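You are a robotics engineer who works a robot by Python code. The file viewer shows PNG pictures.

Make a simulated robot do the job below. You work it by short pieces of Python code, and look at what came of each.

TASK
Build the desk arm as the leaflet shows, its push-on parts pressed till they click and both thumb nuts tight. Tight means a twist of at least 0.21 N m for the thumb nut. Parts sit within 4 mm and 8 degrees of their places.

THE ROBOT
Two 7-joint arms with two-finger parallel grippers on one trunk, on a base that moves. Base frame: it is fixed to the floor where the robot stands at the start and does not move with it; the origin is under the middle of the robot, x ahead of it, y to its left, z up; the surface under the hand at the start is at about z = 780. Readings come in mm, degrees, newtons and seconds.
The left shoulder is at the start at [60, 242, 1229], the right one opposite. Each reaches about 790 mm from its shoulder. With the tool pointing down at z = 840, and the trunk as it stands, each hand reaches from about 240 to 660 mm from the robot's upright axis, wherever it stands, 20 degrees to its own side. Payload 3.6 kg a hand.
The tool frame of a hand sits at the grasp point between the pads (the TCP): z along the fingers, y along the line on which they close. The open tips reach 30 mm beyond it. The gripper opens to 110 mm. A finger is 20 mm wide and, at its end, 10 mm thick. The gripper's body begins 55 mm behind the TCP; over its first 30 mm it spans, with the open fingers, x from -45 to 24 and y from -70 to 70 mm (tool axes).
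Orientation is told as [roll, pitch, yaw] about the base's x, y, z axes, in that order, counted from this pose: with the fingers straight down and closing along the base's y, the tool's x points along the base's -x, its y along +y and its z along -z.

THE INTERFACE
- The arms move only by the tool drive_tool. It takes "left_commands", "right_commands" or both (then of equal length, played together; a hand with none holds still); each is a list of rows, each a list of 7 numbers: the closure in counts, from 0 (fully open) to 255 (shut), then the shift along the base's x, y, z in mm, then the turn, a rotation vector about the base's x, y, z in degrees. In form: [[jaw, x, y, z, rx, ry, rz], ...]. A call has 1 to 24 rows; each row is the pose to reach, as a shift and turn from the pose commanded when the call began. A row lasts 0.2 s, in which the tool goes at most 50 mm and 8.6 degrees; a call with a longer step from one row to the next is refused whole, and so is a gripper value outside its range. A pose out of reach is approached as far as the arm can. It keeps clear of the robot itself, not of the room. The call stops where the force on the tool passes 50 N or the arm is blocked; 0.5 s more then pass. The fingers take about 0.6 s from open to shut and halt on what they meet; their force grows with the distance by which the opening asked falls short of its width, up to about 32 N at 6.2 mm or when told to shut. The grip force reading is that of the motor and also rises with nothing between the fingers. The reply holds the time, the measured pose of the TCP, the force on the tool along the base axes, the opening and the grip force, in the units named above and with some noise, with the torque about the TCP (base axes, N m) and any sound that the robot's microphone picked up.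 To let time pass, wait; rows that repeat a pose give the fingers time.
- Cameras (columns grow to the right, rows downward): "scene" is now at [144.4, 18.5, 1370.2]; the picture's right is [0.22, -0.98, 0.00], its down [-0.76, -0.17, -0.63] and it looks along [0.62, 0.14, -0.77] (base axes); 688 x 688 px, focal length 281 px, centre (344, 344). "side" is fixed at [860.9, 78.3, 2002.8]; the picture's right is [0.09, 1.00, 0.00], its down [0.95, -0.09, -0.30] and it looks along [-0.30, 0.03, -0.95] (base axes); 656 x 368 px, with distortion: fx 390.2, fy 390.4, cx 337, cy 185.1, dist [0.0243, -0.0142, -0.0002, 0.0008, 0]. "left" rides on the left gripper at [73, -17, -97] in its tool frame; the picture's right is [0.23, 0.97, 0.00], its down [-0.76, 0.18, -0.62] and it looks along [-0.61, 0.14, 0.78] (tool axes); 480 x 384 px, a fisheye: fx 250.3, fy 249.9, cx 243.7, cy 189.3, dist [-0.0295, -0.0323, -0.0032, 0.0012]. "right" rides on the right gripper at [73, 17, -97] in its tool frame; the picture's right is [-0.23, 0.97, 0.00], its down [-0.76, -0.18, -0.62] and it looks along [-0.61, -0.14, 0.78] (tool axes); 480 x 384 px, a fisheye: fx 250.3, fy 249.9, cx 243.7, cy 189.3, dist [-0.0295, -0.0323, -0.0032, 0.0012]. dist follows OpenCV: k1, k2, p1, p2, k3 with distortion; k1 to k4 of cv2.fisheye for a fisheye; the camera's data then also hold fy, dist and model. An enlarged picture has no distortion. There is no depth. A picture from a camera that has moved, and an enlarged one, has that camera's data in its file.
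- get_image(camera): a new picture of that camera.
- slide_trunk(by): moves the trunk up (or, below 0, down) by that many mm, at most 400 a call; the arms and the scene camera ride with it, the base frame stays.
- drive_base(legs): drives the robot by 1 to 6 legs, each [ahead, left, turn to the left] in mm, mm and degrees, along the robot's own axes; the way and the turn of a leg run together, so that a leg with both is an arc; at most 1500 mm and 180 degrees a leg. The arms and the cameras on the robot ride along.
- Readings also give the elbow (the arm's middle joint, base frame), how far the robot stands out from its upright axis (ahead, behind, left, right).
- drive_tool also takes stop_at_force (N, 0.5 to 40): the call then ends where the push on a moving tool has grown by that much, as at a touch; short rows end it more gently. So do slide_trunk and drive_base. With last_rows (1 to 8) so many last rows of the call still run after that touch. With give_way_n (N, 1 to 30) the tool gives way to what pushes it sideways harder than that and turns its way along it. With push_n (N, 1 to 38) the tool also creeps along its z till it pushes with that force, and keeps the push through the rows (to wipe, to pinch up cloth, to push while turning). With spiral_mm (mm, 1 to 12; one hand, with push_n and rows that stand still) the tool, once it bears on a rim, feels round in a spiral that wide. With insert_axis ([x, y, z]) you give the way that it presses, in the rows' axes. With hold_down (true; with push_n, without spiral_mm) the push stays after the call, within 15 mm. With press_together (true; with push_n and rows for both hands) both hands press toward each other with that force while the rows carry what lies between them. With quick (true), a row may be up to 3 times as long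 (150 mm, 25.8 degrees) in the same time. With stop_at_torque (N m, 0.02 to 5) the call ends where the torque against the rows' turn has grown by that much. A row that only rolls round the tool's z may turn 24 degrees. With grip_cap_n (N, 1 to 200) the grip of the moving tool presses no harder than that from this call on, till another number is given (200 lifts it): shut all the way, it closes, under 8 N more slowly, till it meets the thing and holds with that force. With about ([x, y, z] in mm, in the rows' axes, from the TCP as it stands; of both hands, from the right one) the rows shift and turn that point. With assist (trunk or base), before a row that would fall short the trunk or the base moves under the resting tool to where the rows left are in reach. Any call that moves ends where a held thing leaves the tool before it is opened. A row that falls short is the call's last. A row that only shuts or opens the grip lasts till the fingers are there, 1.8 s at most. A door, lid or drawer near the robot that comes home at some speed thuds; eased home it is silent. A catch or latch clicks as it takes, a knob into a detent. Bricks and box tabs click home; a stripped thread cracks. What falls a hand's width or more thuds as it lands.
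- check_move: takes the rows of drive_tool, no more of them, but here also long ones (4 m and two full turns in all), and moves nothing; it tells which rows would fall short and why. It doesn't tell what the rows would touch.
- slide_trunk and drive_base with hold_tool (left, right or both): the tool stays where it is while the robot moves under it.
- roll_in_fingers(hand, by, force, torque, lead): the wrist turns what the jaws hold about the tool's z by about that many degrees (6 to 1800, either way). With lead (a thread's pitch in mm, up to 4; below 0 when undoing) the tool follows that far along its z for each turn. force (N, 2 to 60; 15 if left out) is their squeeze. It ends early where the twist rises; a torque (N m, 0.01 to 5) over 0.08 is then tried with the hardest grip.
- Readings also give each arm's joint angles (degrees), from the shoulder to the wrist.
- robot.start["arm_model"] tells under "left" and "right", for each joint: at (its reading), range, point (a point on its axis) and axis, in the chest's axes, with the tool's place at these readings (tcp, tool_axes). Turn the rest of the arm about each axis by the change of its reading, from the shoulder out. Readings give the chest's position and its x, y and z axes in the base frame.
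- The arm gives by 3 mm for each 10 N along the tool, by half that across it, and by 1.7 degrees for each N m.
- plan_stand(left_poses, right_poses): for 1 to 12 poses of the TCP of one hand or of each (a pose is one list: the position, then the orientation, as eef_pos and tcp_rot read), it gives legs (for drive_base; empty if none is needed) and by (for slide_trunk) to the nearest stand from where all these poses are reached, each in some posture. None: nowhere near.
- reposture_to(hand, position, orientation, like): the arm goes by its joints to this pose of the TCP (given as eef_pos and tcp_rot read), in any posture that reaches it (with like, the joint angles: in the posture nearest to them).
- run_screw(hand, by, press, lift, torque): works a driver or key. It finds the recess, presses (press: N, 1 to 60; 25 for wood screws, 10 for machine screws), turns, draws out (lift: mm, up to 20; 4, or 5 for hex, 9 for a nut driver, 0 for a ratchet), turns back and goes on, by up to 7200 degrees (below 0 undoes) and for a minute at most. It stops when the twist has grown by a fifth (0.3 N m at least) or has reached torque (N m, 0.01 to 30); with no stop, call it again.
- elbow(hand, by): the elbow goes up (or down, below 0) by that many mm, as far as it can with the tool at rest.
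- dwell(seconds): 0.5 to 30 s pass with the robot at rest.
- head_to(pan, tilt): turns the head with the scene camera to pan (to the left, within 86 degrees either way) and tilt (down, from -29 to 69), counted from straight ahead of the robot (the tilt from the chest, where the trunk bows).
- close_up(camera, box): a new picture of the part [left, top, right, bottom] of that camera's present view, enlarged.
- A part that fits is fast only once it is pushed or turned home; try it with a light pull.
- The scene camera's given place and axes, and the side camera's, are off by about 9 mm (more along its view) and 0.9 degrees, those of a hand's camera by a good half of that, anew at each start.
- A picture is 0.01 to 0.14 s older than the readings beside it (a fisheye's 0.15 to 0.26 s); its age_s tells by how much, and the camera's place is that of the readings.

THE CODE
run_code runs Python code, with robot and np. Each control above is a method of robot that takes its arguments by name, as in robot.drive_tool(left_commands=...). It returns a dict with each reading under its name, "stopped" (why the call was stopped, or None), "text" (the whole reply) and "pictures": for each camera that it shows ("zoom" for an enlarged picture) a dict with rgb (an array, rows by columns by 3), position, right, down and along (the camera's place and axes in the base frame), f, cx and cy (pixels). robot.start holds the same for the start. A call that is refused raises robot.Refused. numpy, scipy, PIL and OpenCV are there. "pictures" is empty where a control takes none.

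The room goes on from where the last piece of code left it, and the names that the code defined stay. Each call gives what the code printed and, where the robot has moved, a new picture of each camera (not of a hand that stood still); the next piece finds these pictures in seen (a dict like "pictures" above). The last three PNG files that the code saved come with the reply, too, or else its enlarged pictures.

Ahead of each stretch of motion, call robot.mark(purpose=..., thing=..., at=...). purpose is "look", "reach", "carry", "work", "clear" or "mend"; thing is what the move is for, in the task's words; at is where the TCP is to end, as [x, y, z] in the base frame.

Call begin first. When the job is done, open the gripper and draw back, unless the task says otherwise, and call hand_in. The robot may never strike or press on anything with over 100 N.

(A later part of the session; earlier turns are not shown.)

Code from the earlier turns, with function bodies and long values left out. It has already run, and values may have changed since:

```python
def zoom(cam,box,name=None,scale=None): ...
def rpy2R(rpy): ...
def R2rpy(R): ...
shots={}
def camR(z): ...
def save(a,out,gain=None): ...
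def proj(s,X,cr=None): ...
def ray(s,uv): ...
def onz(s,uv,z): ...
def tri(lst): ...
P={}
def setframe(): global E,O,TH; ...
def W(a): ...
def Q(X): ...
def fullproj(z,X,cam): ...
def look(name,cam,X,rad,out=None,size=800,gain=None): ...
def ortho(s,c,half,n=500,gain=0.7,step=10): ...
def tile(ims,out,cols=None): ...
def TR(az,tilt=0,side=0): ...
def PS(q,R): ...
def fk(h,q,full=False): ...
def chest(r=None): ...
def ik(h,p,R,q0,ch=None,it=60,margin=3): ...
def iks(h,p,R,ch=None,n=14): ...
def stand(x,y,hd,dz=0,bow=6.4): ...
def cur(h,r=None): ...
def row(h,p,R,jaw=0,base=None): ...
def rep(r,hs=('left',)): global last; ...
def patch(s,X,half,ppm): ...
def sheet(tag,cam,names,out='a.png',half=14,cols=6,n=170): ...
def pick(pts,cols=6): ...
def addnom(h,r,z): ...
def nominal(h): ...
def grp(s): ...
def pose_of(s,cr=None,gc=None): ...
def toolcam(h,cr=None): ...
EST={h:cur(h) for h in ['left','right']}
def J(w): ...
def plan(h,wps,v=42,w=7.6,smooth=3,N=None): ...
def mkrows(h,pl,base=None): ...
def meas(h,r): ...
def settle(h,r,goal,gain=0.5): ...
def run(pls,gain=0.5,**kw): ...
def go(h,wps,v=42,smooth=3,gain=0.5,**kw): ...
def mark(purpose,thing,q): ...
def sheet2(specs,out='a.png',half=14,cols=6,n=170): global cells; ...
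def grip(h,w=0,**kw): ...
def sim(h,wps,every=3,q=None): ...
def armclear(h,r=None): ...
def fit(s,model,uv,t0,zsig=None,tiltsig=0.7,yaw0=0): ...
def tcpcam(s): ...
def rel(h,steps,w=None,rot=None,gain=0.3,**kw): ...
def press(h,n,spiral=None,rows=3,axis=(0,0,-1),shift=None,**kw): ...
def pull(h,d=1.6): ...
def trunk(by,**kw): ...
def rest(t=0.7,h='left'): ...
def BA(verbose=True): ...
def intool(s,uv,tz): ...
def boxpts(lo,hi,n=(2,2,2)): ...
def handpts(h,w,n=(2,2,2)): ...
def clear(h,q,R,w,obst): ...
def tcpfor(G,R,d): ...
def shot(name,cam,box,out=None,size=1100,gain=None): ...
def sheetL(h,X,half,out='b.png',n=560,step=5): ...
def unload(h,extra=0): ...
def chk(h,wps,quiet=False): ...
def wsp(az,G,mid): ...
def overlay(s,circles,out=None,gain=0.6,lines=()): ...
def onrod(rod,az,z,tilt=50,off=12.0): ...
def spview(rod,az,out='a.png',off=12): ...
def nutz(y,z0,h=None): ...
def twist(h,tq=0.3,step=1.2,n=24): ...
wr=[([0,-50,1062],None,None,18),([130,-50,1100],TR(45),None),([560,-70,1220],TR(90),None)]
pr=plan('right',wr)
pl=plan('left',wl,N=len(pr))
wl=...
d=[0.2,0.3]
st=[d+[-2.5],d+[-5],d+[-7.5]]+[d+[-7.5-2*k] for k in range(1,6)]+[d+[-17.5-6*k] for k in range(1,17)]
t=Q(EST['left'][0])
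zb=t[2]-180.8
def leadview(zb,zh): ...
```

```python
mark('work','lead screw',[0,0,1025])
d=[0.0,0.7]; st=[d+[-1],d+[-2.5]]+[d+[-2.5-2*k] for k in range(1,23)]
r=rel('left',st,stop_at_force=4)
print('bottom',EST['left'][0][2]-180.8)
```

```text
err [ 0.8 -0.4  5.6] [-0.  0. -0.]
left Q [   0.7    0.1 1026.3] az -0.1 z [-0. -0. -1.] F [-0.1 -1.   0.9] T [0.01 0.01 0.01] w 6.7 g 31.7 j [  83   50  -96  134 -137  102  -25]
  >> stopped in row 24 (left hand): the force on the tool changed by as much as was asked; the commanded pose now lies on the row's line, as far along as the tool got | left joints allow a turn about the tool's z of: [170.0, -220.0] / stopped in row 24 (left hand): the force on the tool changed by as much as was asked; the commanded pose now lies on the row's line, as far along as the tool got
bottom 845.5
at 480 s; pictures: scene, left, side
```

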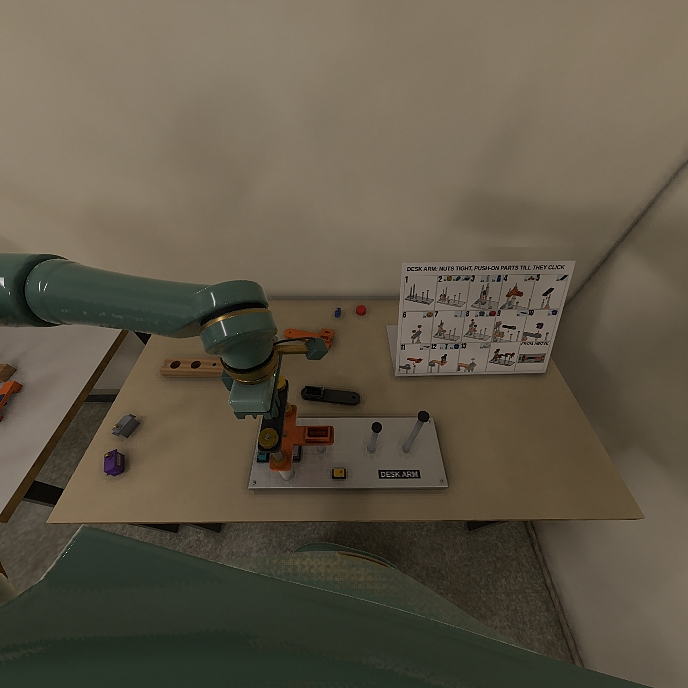

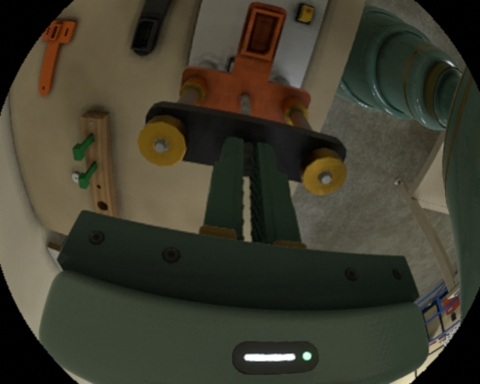

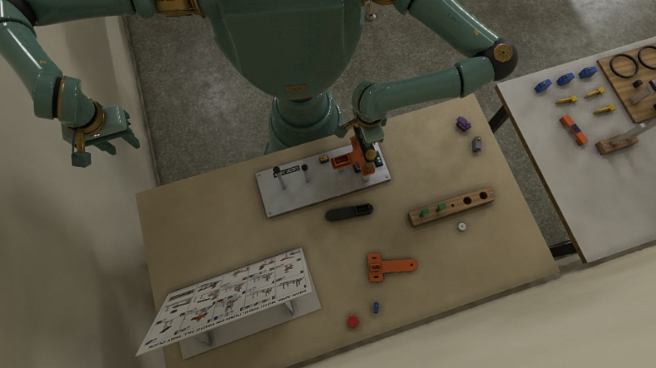

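```python
r=press('left',20,rows=6)
snapped='snap' in r['text'] or 'click' in r['text']
unload('left')
if snapped: pull('left',2.4)
```

```text
left Q [   0.    -0.8 1024.2] az -0.0 z [ 0.  0. -1.] F [-0.9 -0.1 17.3] T [-0.08  0.04  0.02] w 6.7 g 32.4 j [  83   50  -96  134 -137  102  -24]
  >> None | left joints allow a turn about the tool's z of: [170.0, -220.0]
left Q [  -0.1   -0.6 1024.2] az -0.0 z [ 0.  0. -1.] F [-0.4 -0.8  4. ] T [ 0.03 -0.07 -0.02] w 6.7 g 31.8 j [  83   50  -96  134 -137  102  -24]
  >> None | left joints allow a turn about the tool's z of: [170.0, -220.0]
at 482 s; pictures: scene, side
```

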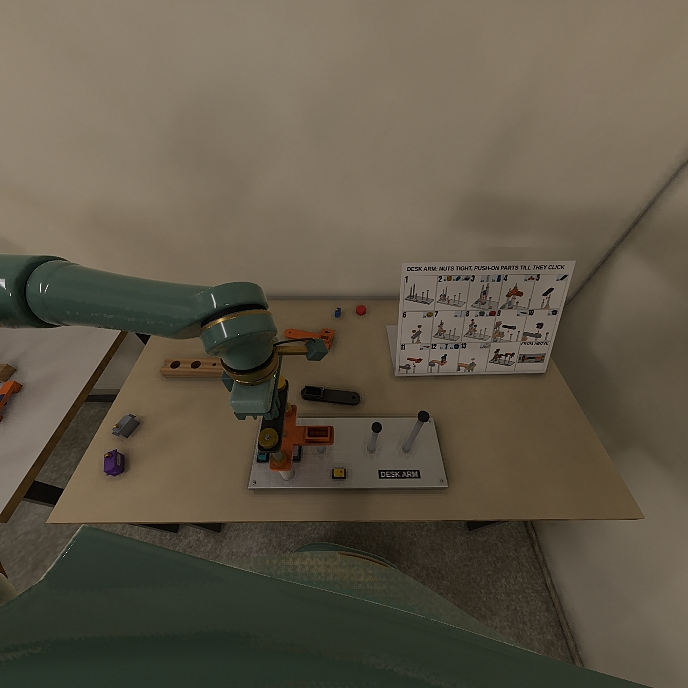

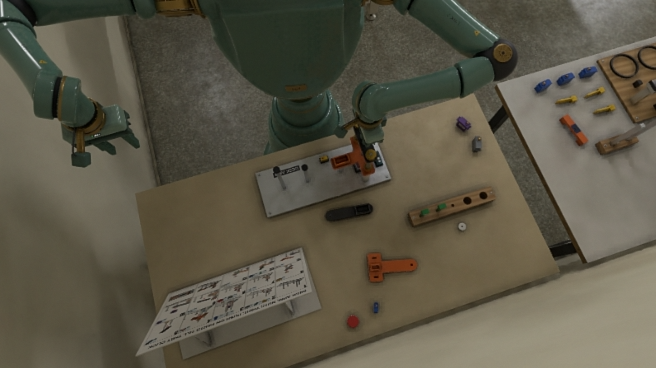

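```python
r=press('left',26,rows=7)
unload('left',extra=2.6)
```

```text
left Q [   0.4   -0.8 1021.1] az -0.0 z [ 0.  0. -1.] F [-0.5 -0.3 24.7] T [-0.05  0.02 -0.01] w 6.7 g 31.9 j [  82   50  -96  134 -138  101  -24]
  >> None | left joints allow a turn about the tool's z of: [170.0, -220.0]
left Q [   0.1    0.1 1020.8] az -0.0 z [ 0.  0. -1.] F [-0.3 -0.2 -0.6] T [ 0.01 -0.01 -0.01] w 6.7 g 31.8 j [  82   50  -96  134 -137  102  -24]
  >> None | left joints allow a turn about the tool's z of: [170.0, -220.0]
at 484 s; pictures: scene, left, side
```

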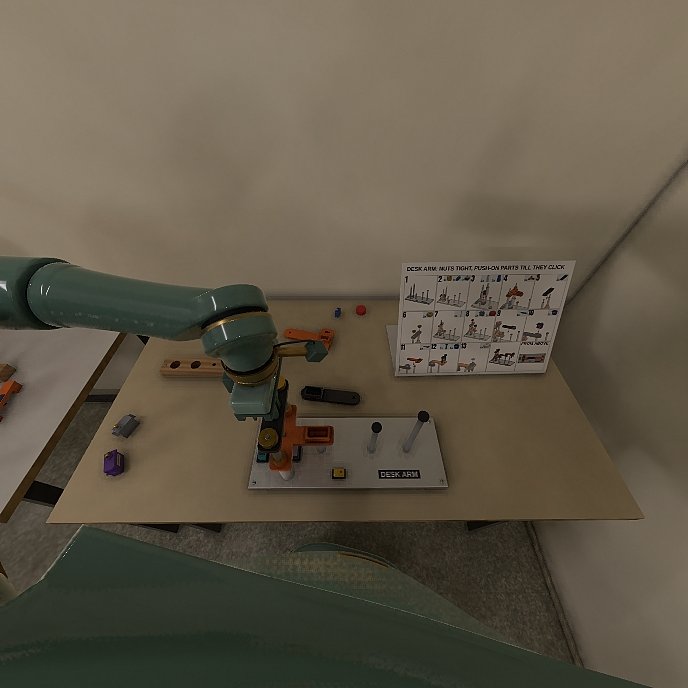

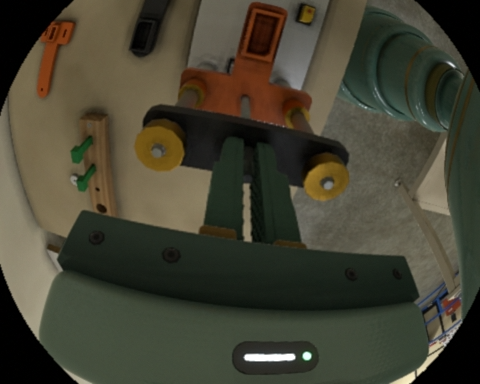

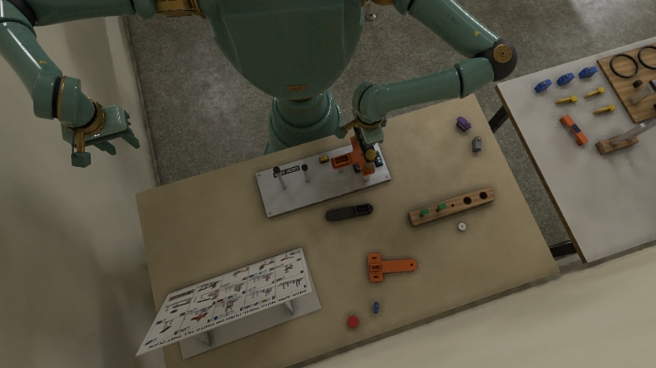

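```python
pull('left',1.5)
look('v3','left',W([0,0,1012]),14,size=600); tile([ortho('v3',[0,0,1012],10,400,step=2,gain=0.5)],'a.png'); print(Q(pose_of(shots['v3'])[0]),Q(EST['left'][0]))
```

```text
left Q [   0.2   -0.2 1021.9] az -0.0 z [ 0.  0. -1.] F [ 0.8 -1.4 -0.9] T [-0.02 -0.01 -0.01] w 6.7 g 32.0 j [  82   50  -96  134 -137  102  -24]
  >> None | left joints allow a turn about the tool's z of: [170.0, -220.0]
   rose 1.1
[  74.27   18.58 1120.44] [   0.18   -0.2  1021.9 ]
at 485 s; pictures: scene, side, a.png
```

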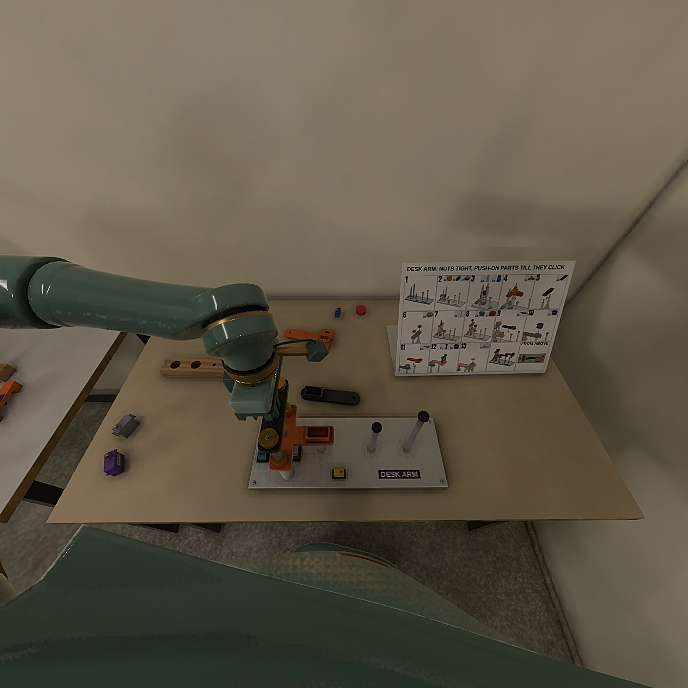

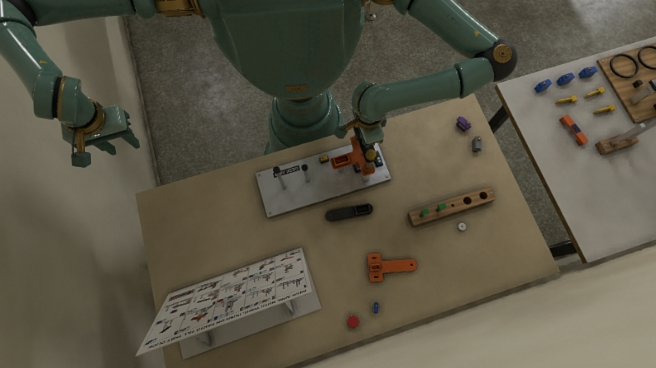

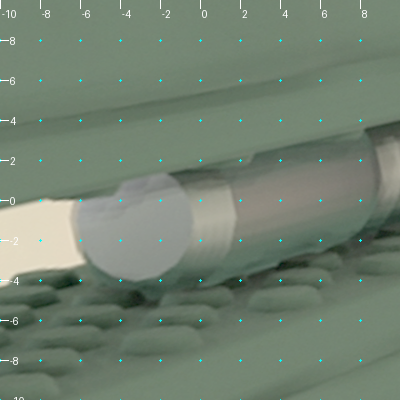

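```python
mark('clear','lead screw',[0,0,1060])
rel('left',[[0,0,-1.5]]); grip('left',24)
for n in['grey','purp']: print(n,Q(P[n]))
ims=[]
for nm,c in[('g',[-390,57,814]),('p',[-377,-30,814])]:
    for cam in['scene','side']:
        look(nm+cam,cam,W(c),55,size=900); ims.append(ortho(nm+cam,c,35,490,step=10))
tile(ims,'a.png',2)
```

```text
err [-0.1  1.3  0.9] [ 0.   0.1 -0. ]
left Q [   0.     1.1 1021.3] az -0.0 z [-0.  0. -1.] F [-1.4 -1.1  0.5] T [-0.   -0.02  0.03] w 6.7 g 32.6 j [  82   50  -96  134 -137  102  -24]
  >> None | left joints allow a turn about the tool's z of: [170.0, -220.0]
   err [ 0.1  0.3 -0.4] [ 0.   0.1 -0. ]
left Q [   0.2    0.5 1020.3] az -0.0 z [-0.  0. -1.] F [-0.1  1.3 -0.9] T [-0.01  0.01  0.  ] w 24.8 g 0.0 j [  82   50  -96  134 -137  102  -24]
  >> None | left joints allow a turn about the tool's z of: [170.0, -220.0]
grey [-394.93   45.46  823.82]
purp [-381.27  -19.17  824.04]
at 486 s; pictures: scene, left, side, a.png
```

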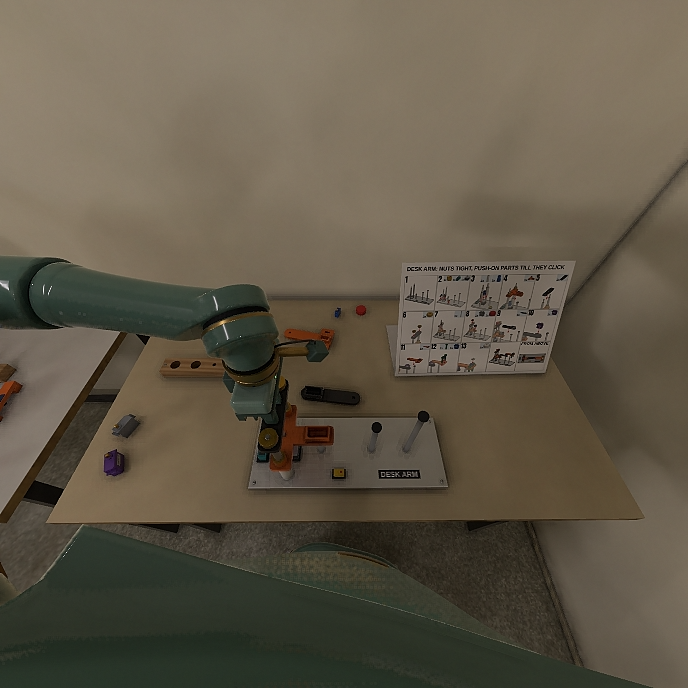

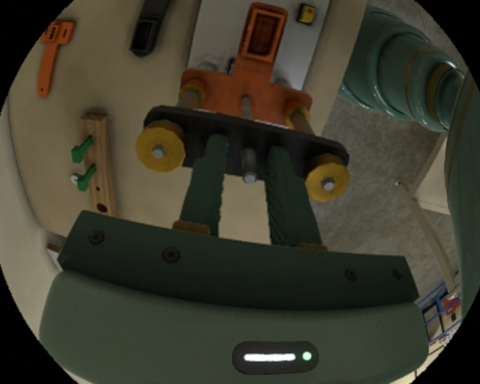

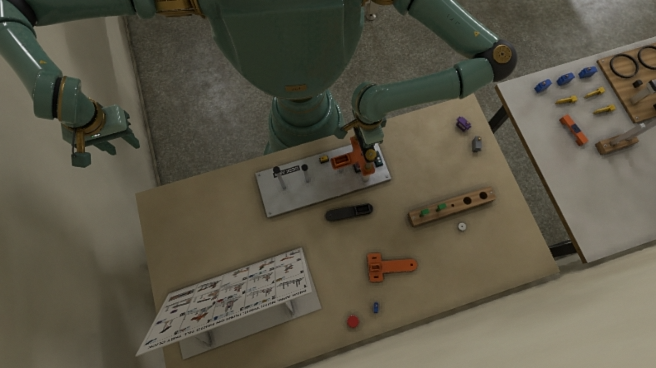

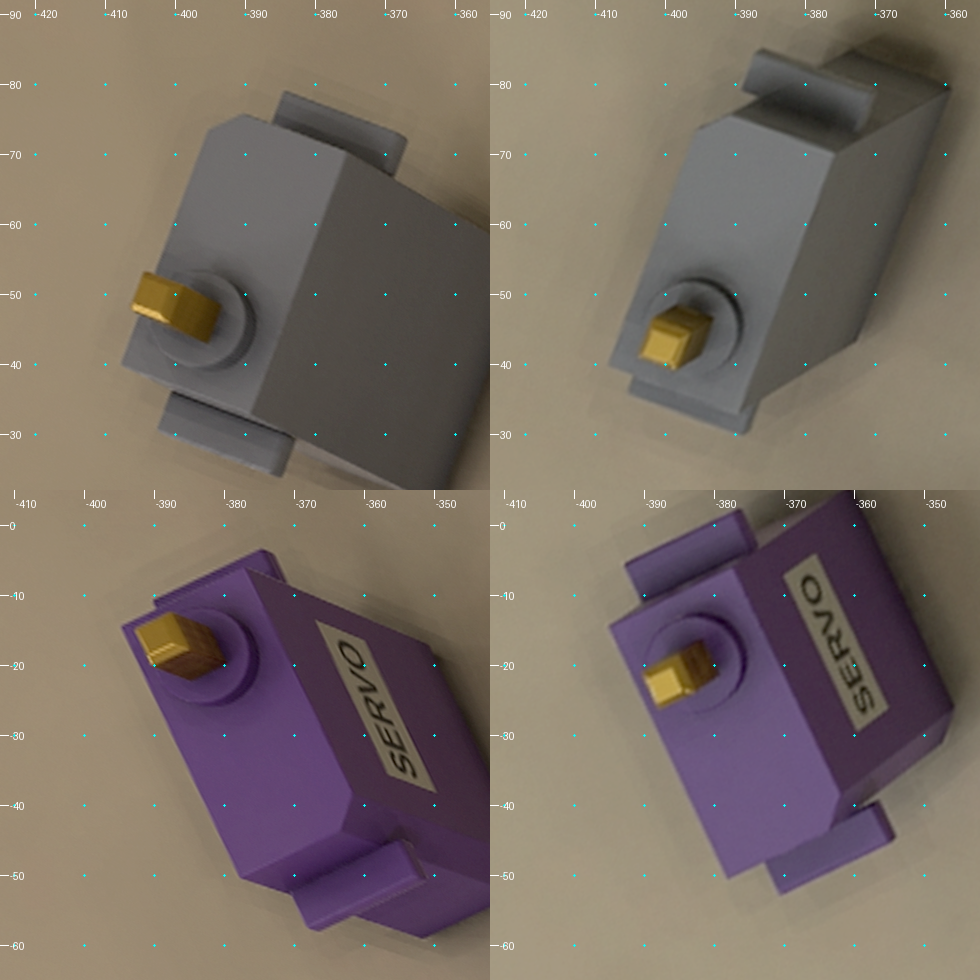

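```python
azg=249.9; u=np.array([np.cos(np.radians(azg)),np.sin(np.radians(azg))]); cg=np.array([-391.7,55.1])+3*u
wl=[([0,0,1062],None,None,18),([-110,30,1075],TR(60),None),([-250,50,1060],TR(130),None),([-350,52,990],TR(200),40),([cg[0],cg[1],900],TR(azg),40),([cg[0],cg[1],868],None,None,16)]
sim('left',wl,6)
if chk('left',wl+[([cg[0],cg[1],831],None,None,16)]):
    mark('reach','grey servo',[cg[0],cg[1],831])
    r=run({'left':plan('left',wl,w=8.3)}); armclear('left'); rest(0.7)
    sheetL('left',[-391.7,55.1,814],32,'a.png',n=512,step=10)
    ims=[]
    for cam in['scene','side']:
        look('k'+cam,cam,W([68,0,893]),50,size=900); ims.append(ortho('k'+cam,[68,0,893],32,512,step=10))
    tile(ims,'b.png')
```

```text
0 [   0.    0. 1026.] [  83.   50.  -96.  134. -137.  102.  -25.] e0.000 [-287.    8. 1251.]
6 [ -50.   14. 1068.] [  85.   62.  -89.  137. -132.  107.  -10.] e0.000 [-336.  -28. 1270.]
12 [-133.   33. 1072.] [  81.   78.  -84.  134. -130.  106.   17.] e0.000 [-391.  -99. 1279.]
18 [-223.   46. 1063.] [  78.   92.  -83.  128. -126.   99.   45.] e0.000 [-418. -164. 1293.]
24 [-294.   51. 1029.] [  76.   97.  -89.  118. -122.   88.   79.] e0.000 [-425. -194. 1300.]
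30 [-354.   52.  979.] [  75.   98.  -98.  107. -117.   76.  117.] e0.000 [-426. -198. 1297.]
36 [-391.   52.  899.] [  71.   91. -108.   92. -107.   57.  157.] e0.000 [-418. -165. 1278.]
39 [-393.   52.  868.] [  68.   86. -111.   88. -103.   51.  160.] e0.000 [-412. -148. 1266.]
left 42 rows: left hand would fall short: row 16, 17, 18, 19, 20, 21, 22, 23, 24 (row 16: joint 7 at its end (1 is at the shoulder); short by 7.0 mm and 77.0 degree
at 486 s; pictures: scene, side
```

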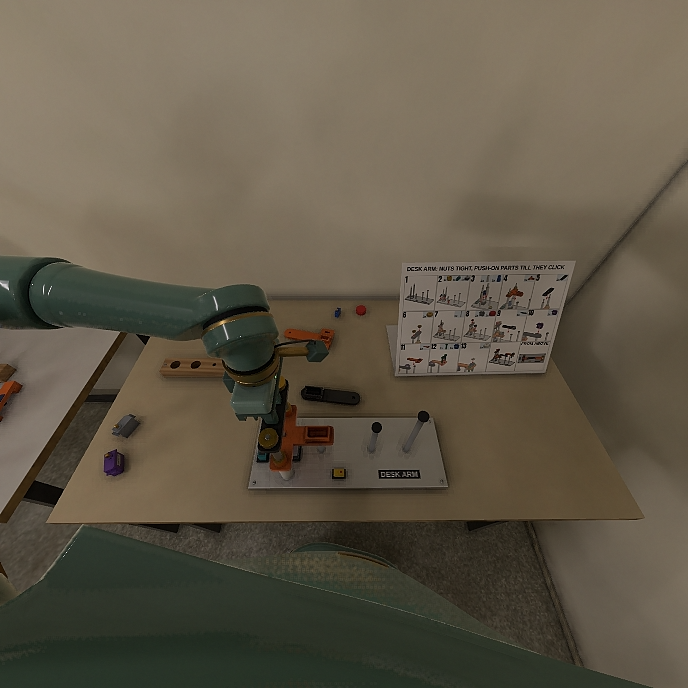

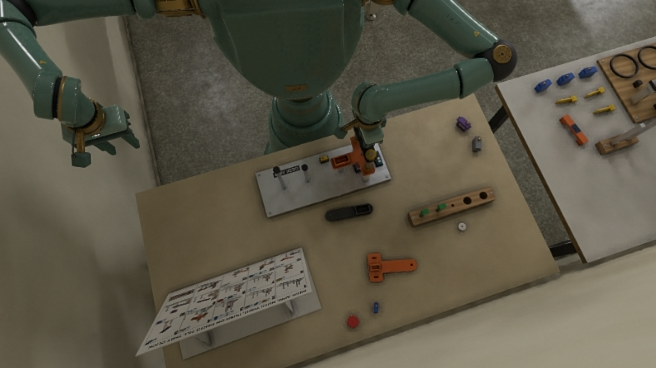

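```python
def mkrows(h,pl,base=None):
    rows=[row(h,p,R,float(np.clip(round(j),0,255)),base or EST[h]) for p,R,j in pl]; prev=np.zeros(3)
    for rw in rows:
        v=np.array(rw[4:]); n=np.linalg.norm(v)
        if n>1e-6:
            alt=v*(n-360)/n
            if np.linalg.norm(alt-prev)<np.linalg.norm(v-prev): v=alt
        rw[4:]=[float(a) for a in v]; prev=v
    return rows
if chk('left',wl+[([cg[0],cg[1],831],None,None,16)]):
    mark('reach','grey servo',[cg[0],cg[1],831])
    r=run({'left':plan('left',wl,w=8.3)}); armclear('left'); rest(0.7)
    sheetL('left',[-391.7,55.1,814],32,'a.png',n=512,step=10)
    ims=[]
    for cam in['scene','side']:
        look('k'+cam,cam,W([68,0,893]),50,size=900); ims.append(ortho('k'+cam,[68,0,893],32,512,step=10))
    tile(ims,'b.png')
```

```text
left 42 rows: every row is in reach
   err [ 0.1 -0.5  1.9] [0.  0.1 0.4]
left Q [-244.3   48.3 1060.8] az 128.2 z [-0.  0. -1.] F [-0.2 -0.7  0.1] T [-0.02  0.01 -0.04] w 24.8 g 0.1 j [  74   94  -81  125 -124   97   53]
  >> None | left joints allow a turn about the tool's z of: [220.0, -120.0]
   err [-0.4  0.   0.5] [ 0.   0.  -0.2]
left Q [-393.1   52.3  868.5] az 249.7 z [ 0.  0. -1.] F [0.2 0.8 0.7] T [ 0.02 -0.    0.02] w 39.7 g 0.1 j [  62   87 -104   88 -104   52  160]
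  >> None | left joints allow a turn about the tool's z of: [330.0, -10.0]
elbow [-413. -148. 1267.] wrist [-393.   52. 1058.] forearm axis to rods [409. 396.]
   err [-0.4  0.6 -0.6] [ 0.   0.  -0.1]
left Q [-393.3   52.8  867.6] az 249.7 z [ 0.  0. -1.] F [-0.4  0.4  0.5] T [-0.03  0.02  0.03] w 39.7 g 0.1 j [  62   87 -104   88 -104   52  160]
tcp [-393.1   52.6  867.9]
at 495 s; pictures: scene, left, side, a.png, b.png
```

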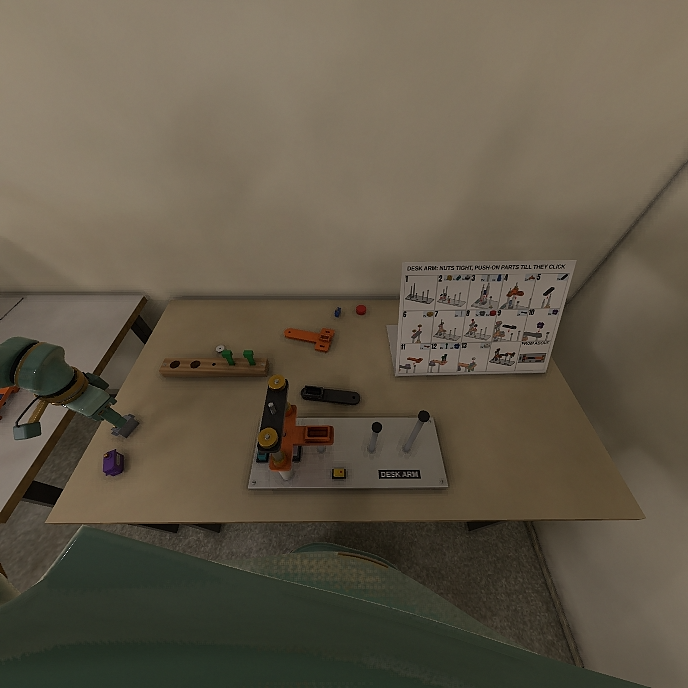

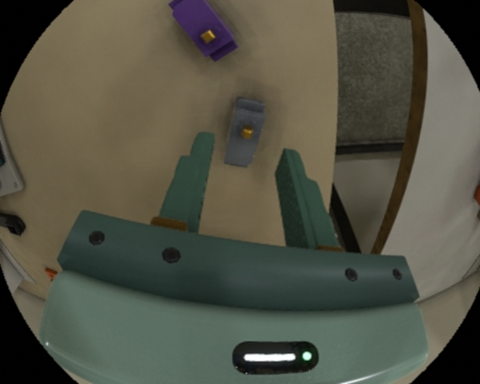

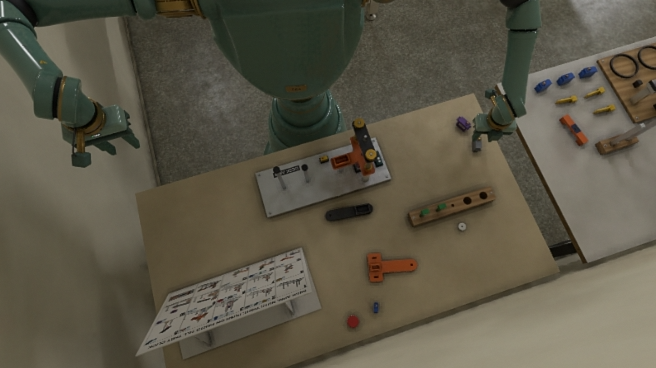

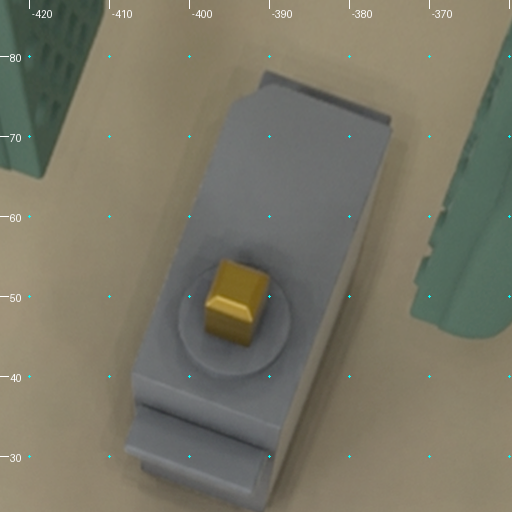

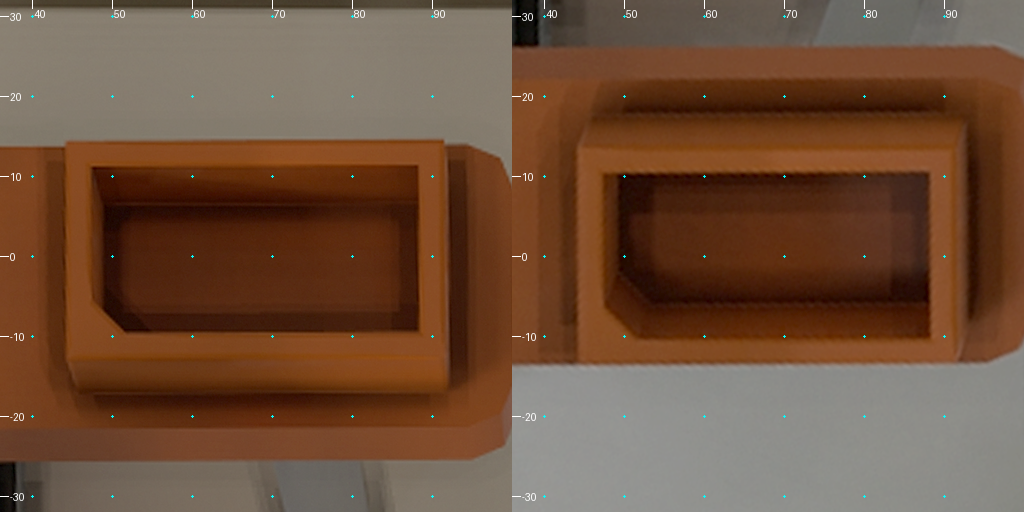

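```python
go('left',[([-392,53,831],TR(249.5),None,13)]); grip('left'); rest(0.5); zpick=EST['left'][0][2]
sheetL('left',[-391.7,55.1,814],32,'a.png',n=512,step=10)
wl=[([-391,53,875],None,None,20),([-330,60,1000],TR(195),None),([-190,75,1085],TR(120),None),([-30,70,1095],TR(50),None),([75,25,1080],TR(5),None),([76,0,1030],TR(0),None,30),([72,0.4,975],None,None,24),([70.8,0.4,952],None,None,10)]
sim('left',wl+[([70.8,0.4,932],None,None,10)],6); ok=chk('left',wl+[([70.8,0.4,932],None,None,10)])
```

```text
err [ 0.4 -0.  -0.8] [-0.  -0.1  0.2]
left Q [-391.6   53.   830.2] az 249.7 z [ 0. -0. -1.] F [ 0.1  0.6 -0.1] T [-0.02 -0.02  0.  ] w 39.7 g 0.0 j [  58   82 -105   82 -100   45  161]
  >> None | left joints allow a turn about the tool's z of: [330.0, -10.0]
   err [ 0.   0.2 -0.7] [0.  0.  0.1]
left Q [-391.8   53.2  829.9] az 249.7 z [ 0.  0. -1.] F [ 0.2  0.9 -0.4] T [0.02 0.01 0.01] w 18.9 g 31.9 j [  58   81 -105   82 -100   45  160]
  >> None | left joints allow a turn about the tool's z of: [330.0, -10.0]
   err [ 0.1  0.1 -0.5] [0.  0.  0.1]
left Q [-391.7   53.2  829.9] az 249.7 z [ 0.  0. -1.] F [ 0.3 -0.3  0.2] T [ 0.    0.   -0.01] w 18.9 g 31.6 j [  58   81 -105   82 -100   45  161]
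tcp [-391.7   53.1  830.1]
0 [-392.   53.  837.] [  59.   82. -105.   83. -100.   46.  160.] e0.000 [-404. -134. 1247.]
6 [-359.   57.  940.] [  68.   94.  -97.  102. -114.   68.  135.] e0.000 [-422. -179. 1287.]
12 [-294.   64. 1022.] [  73.   95.  -86.  115. -122.   88.   94.] e0.000 [-423. -182. 1295.]
18 [-209.   73. 1073.] [  78.   86.  -80.  123. -127.  104.   57.] e0.000 [-409. -136. 1285.]
24 [-109.   72. 1090.] [  84.   70.  -81.  126. -130.  112.   27.] e0.000 [-366.  -62. 1274.]
30 [  -5.   59. 1091.] [  89.   51.  -86.  125. -129.  112.   -1.] e0.000 [-290.    9. 1276.]
36 [  75.    8. 1041.] [  86.   35.  -94.  125. -133.  105.  -18.] e0.000 [-211.   45. 1254.]
42 [ 71.   0. 942.] [  75.   34. -102.  119. -144.   95.  -17.] e0.001 [-209.   32. 1198.]
44 [ 71.   0. 932.] [  74.   34. -102.  118. -144.   94.  -17.] e0.000 [-208.   31. 1193.]
left 45 rows: every row is in reach
at 498 s; pictures: scene, left, side, a.png
```

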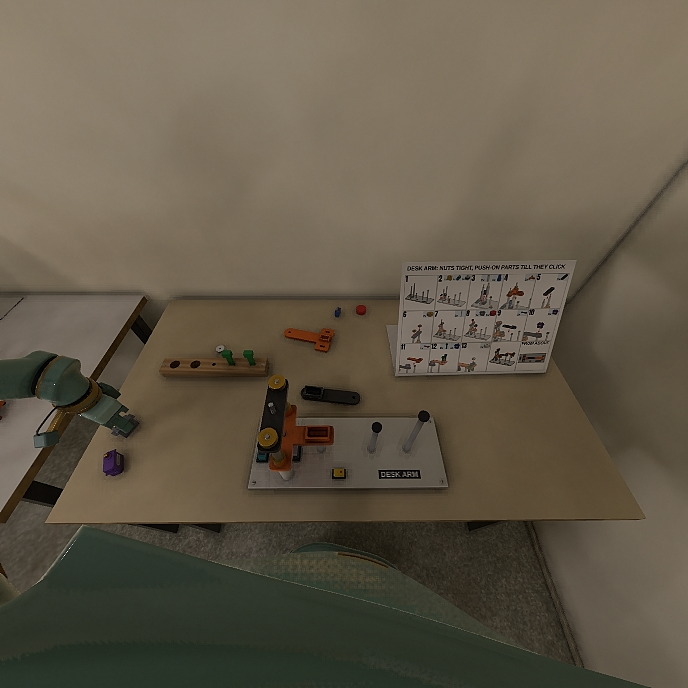

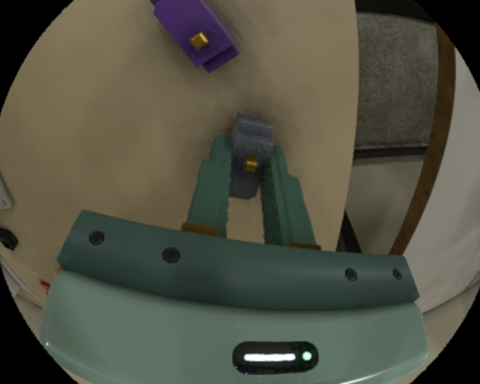

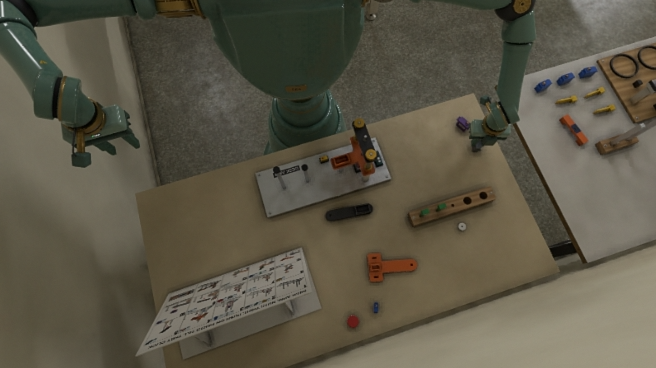

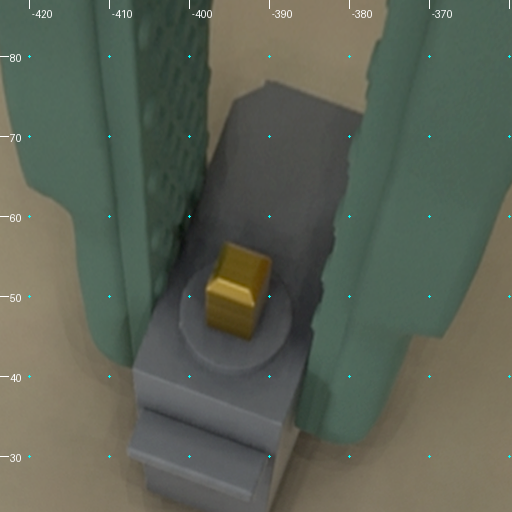

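```python
print(len(wl), wl[0][0], wl[-1][0])
mark('carry','grey servo',[70.8,0.4,952])
run({'left':plan('left',wl,w=8.3)})
armclear('left')
rest()
```

```text
8 [-391, 53, 875] [70.8, 0.4, 952]
   err [-0.   0.1  1. ] [ 0.1 -0.1 -0.2]
left Q [-157.5   74.1 1088. ] az 105.6 z [ 0.  0. -1.] F [ 1.1 -0.  -1.2] T [0.04 0.01 0.  ] w 18.9 g 32.4 j [  78   78  -77  125 -129  110   39]
  >> None | left joints allow a turn about the tool's z of: [210.0, -130.0]
   err [-0.2 -0.6  1.1] [-0.3 -0.1  0.2]
left Q [ 70.6  -0.2 953.1] az 0.2 z [ 0.   -0.01 -1.  ] F [-0.1  0.1  0.1] T [ 0.01  0.02 -0.01] w 18.8 g 32.8 j [  76   34 -101  120 -142   95  -16]
  >> None | left joints allow a turn about the tool's z of: [180.0, -210.0]
elbow [-211.   36. 1206.] wrist [  71.    1. 1143.] forearm axis to rods [159. 156.]
   err [-0.  -0.3  0.7] [-0.1 -0.1  0.1]
left Q [ 70.7  -0.2 953.2] az 0.2 z [ 0.   -0.01 -1.  ] F [-0.4  0.5 -1.3] T [-0.   -0.02  0.01] w 18.8 g 31.6 j [  76   34 -101  120 -142   95  -16]
at 507 s; pictures: scene, left, side
```

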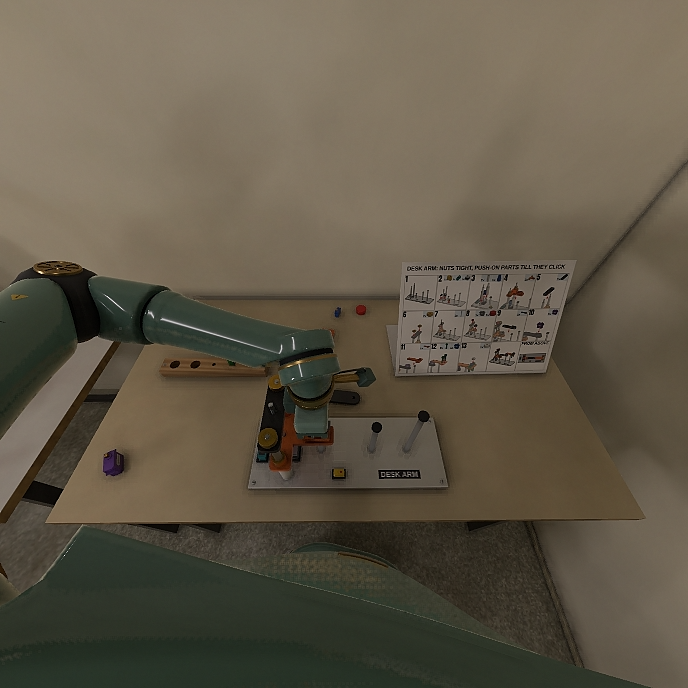

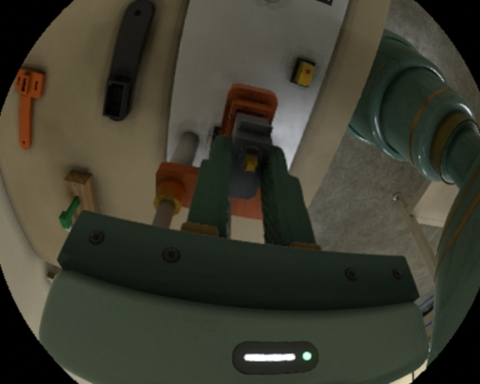

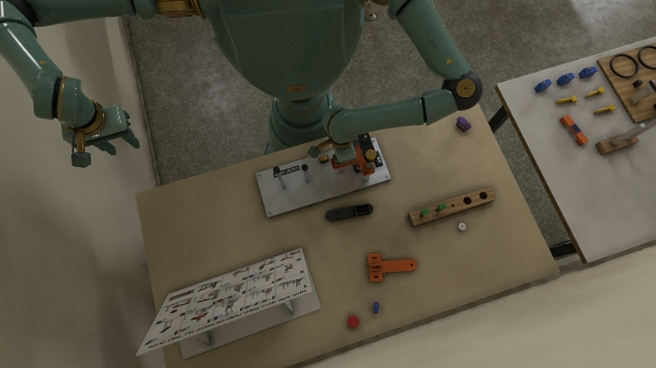

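```python
look('held','left',W([75,0,900]),45,'a.png',size=800)
print('tcp',Q(tcpcam('held')[0]).round(1))
tile([ortho('held',[75,0,894],30,500,step=5),ortho('held',[75,0,902],30,500,step=5),ortho('held',[75,0,937],30,500,step=5)],'b.png')
look('sc','scene',W([68,0,905]),45,'c.png',size=800)
```

```text
tcp [ 70.7  -0.1 952.9]
at 507 s; pictures: a.png, b.png, c.png
```

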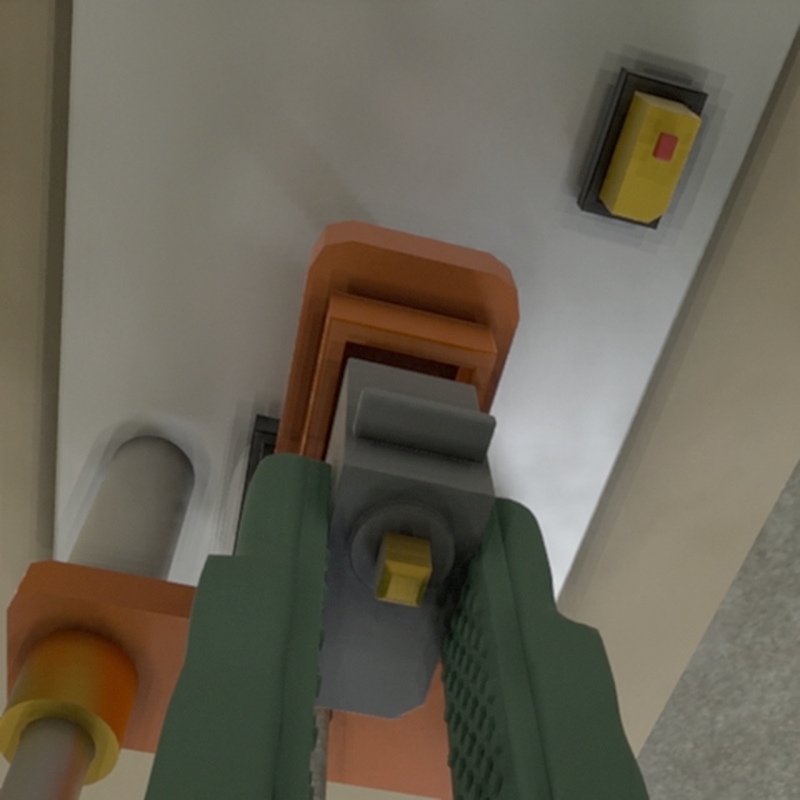

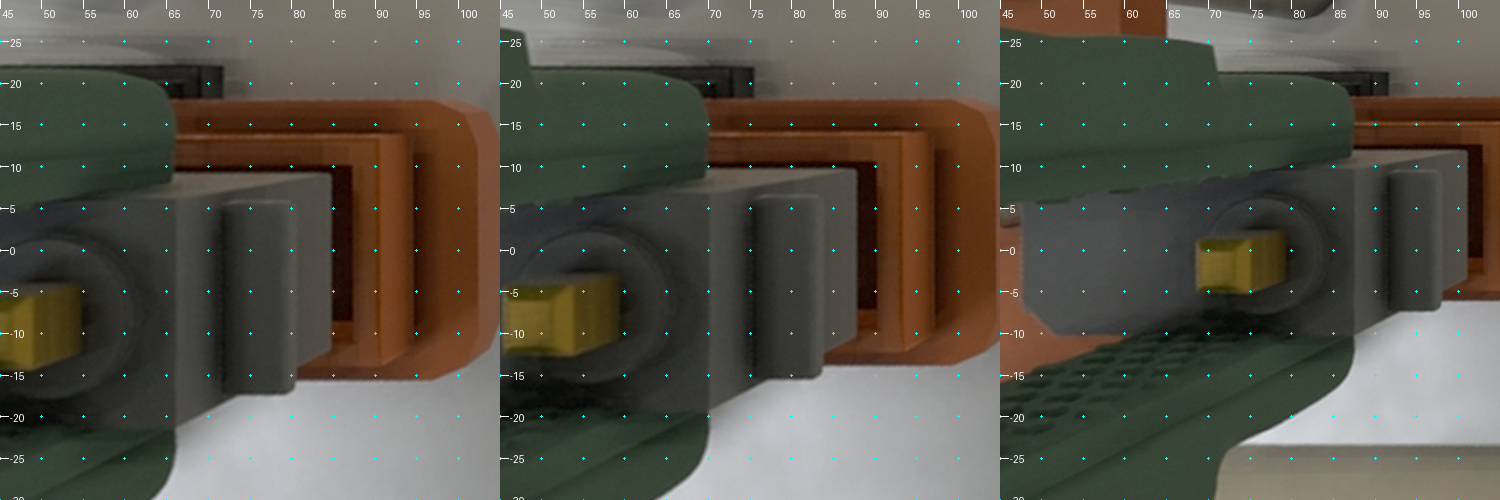

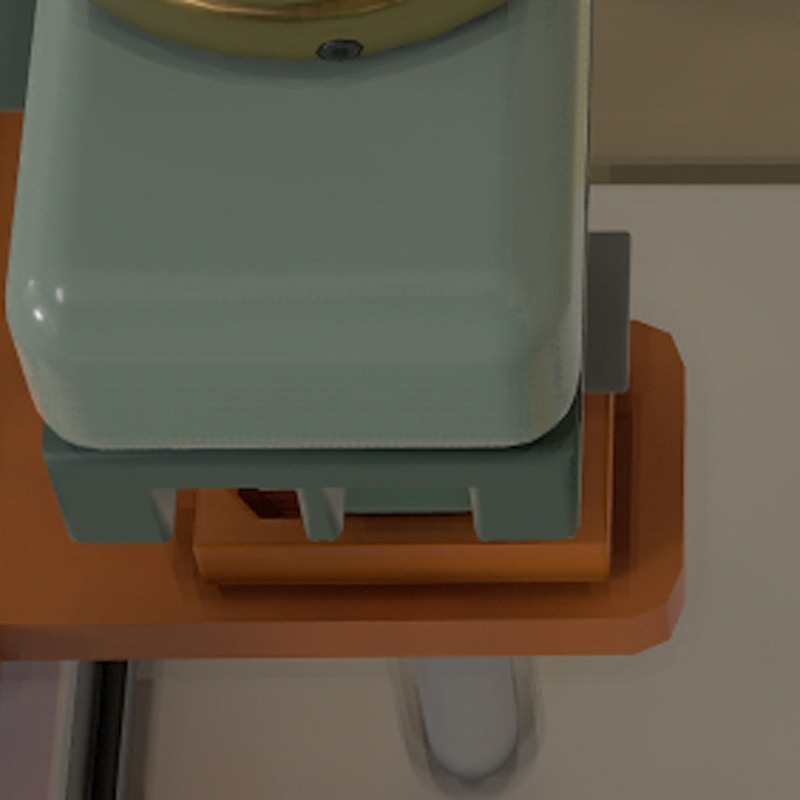

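```python
mark('work','grey servo',[70.3,0.3,932])
r=rel('left',[[-0.4,0.4,-4],[-0.4,0.4,-8],[-0.4,0.4,-12],[-0.4,0.4,-15],[-0.4,0.4,-18],[-0.4,0.4,-21]],stop_at_force=5)
print(r['text'][-400:])
```

```text
err [-1.1  1.5  2.2] [-0.1 -0.1 -0.1]
left Q [ 69.2   1.9 934.1] az 0.1 z [ 0.   -0.01 -1.  ] F [ 3.1 -1.  -2.8] T [-0.05 -0.14  0.  ] w 18.8 g 32.0 j [  74   34 -102  119 -144   93  -16]
  >> stopped in row 6 (left hand): the force on the tool changed by as much as was asked; the commanded pose now lies on the row's line, as far along as the tool got | left joints allow a turn about the tool's z of: [190.0, -210.0] / heard: snap / stopped in row 6 (left hand): the force on the tool changed by as much as was asked; the commanded pose now lies on the row's line, as far along as the tool got
 heading: [113.3, 24.8, 0.2]
stands out: [470.0, 303.0, 458.0, 607.0]
chest position: [135.4, 20.7, 1294.9]
chest axes: [[0.9977, 0.0015, -0.0683], [-0.0014, 1.0, 0.0003], [0.0683, -0.0002, 0.9977]]
head pan, tilt: [12.5, 50.7]
heard: snap
stopped in row 6 (left hand): the force on the tool changed by as much as was asked; the commanded pose now lies on the row's line, as far along as the tool got
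at 509 s; pictures: scene, left, side
```

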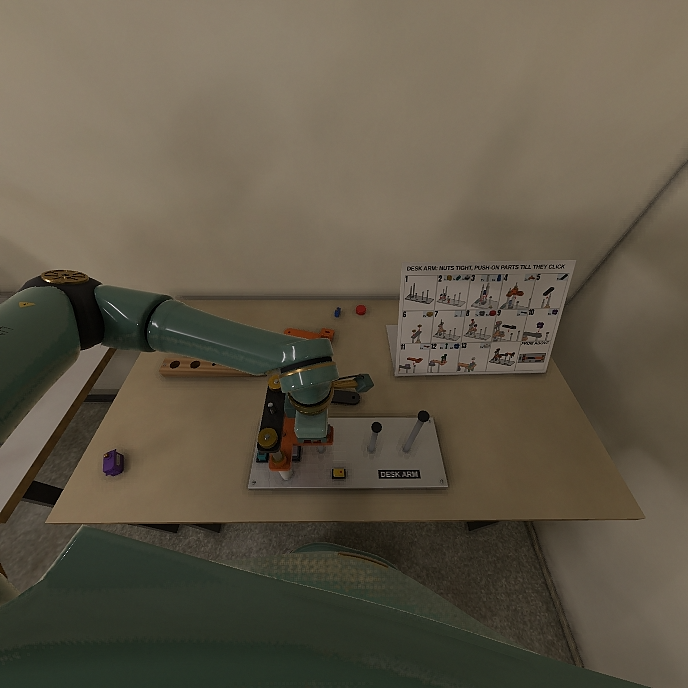

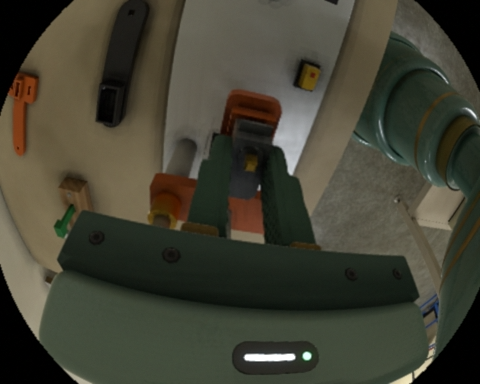

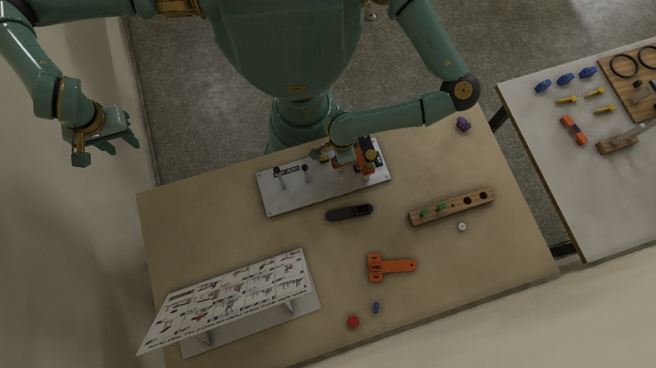

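```python
r=pull('left',1.4)
look('held','left',W([75,0,900]),45,'a.png',size=700)
print('tcp',Q(tcpcam('held')[0]).round(1))
tile([ortho('held',[75,0,894],30,500,step=5),ortho('held',[75,0,917],30,500,step=5)],'b.png')
look('sc','scene',W([40,0,880]),75,'c.png',size=800)
```

```text
left Q [ 69.8   0.8 935.9] az 0.1 z [ 0.01 -0.01 -1.  ] F [ 2.1 -0.5 -3.2] T [-0.05 -0.21 -0.01] w 18.8 g 31.8 j [  74   34 -102  119 -143   93  -16]
  >> None | left joints allow a turn about the tool's z of: [190.0, -210.0]
   rose 1.8
tcp [ 69.8   0.8 935.9]
at 510 s; pictures: scene, side, a.png, b.png, c.png
```

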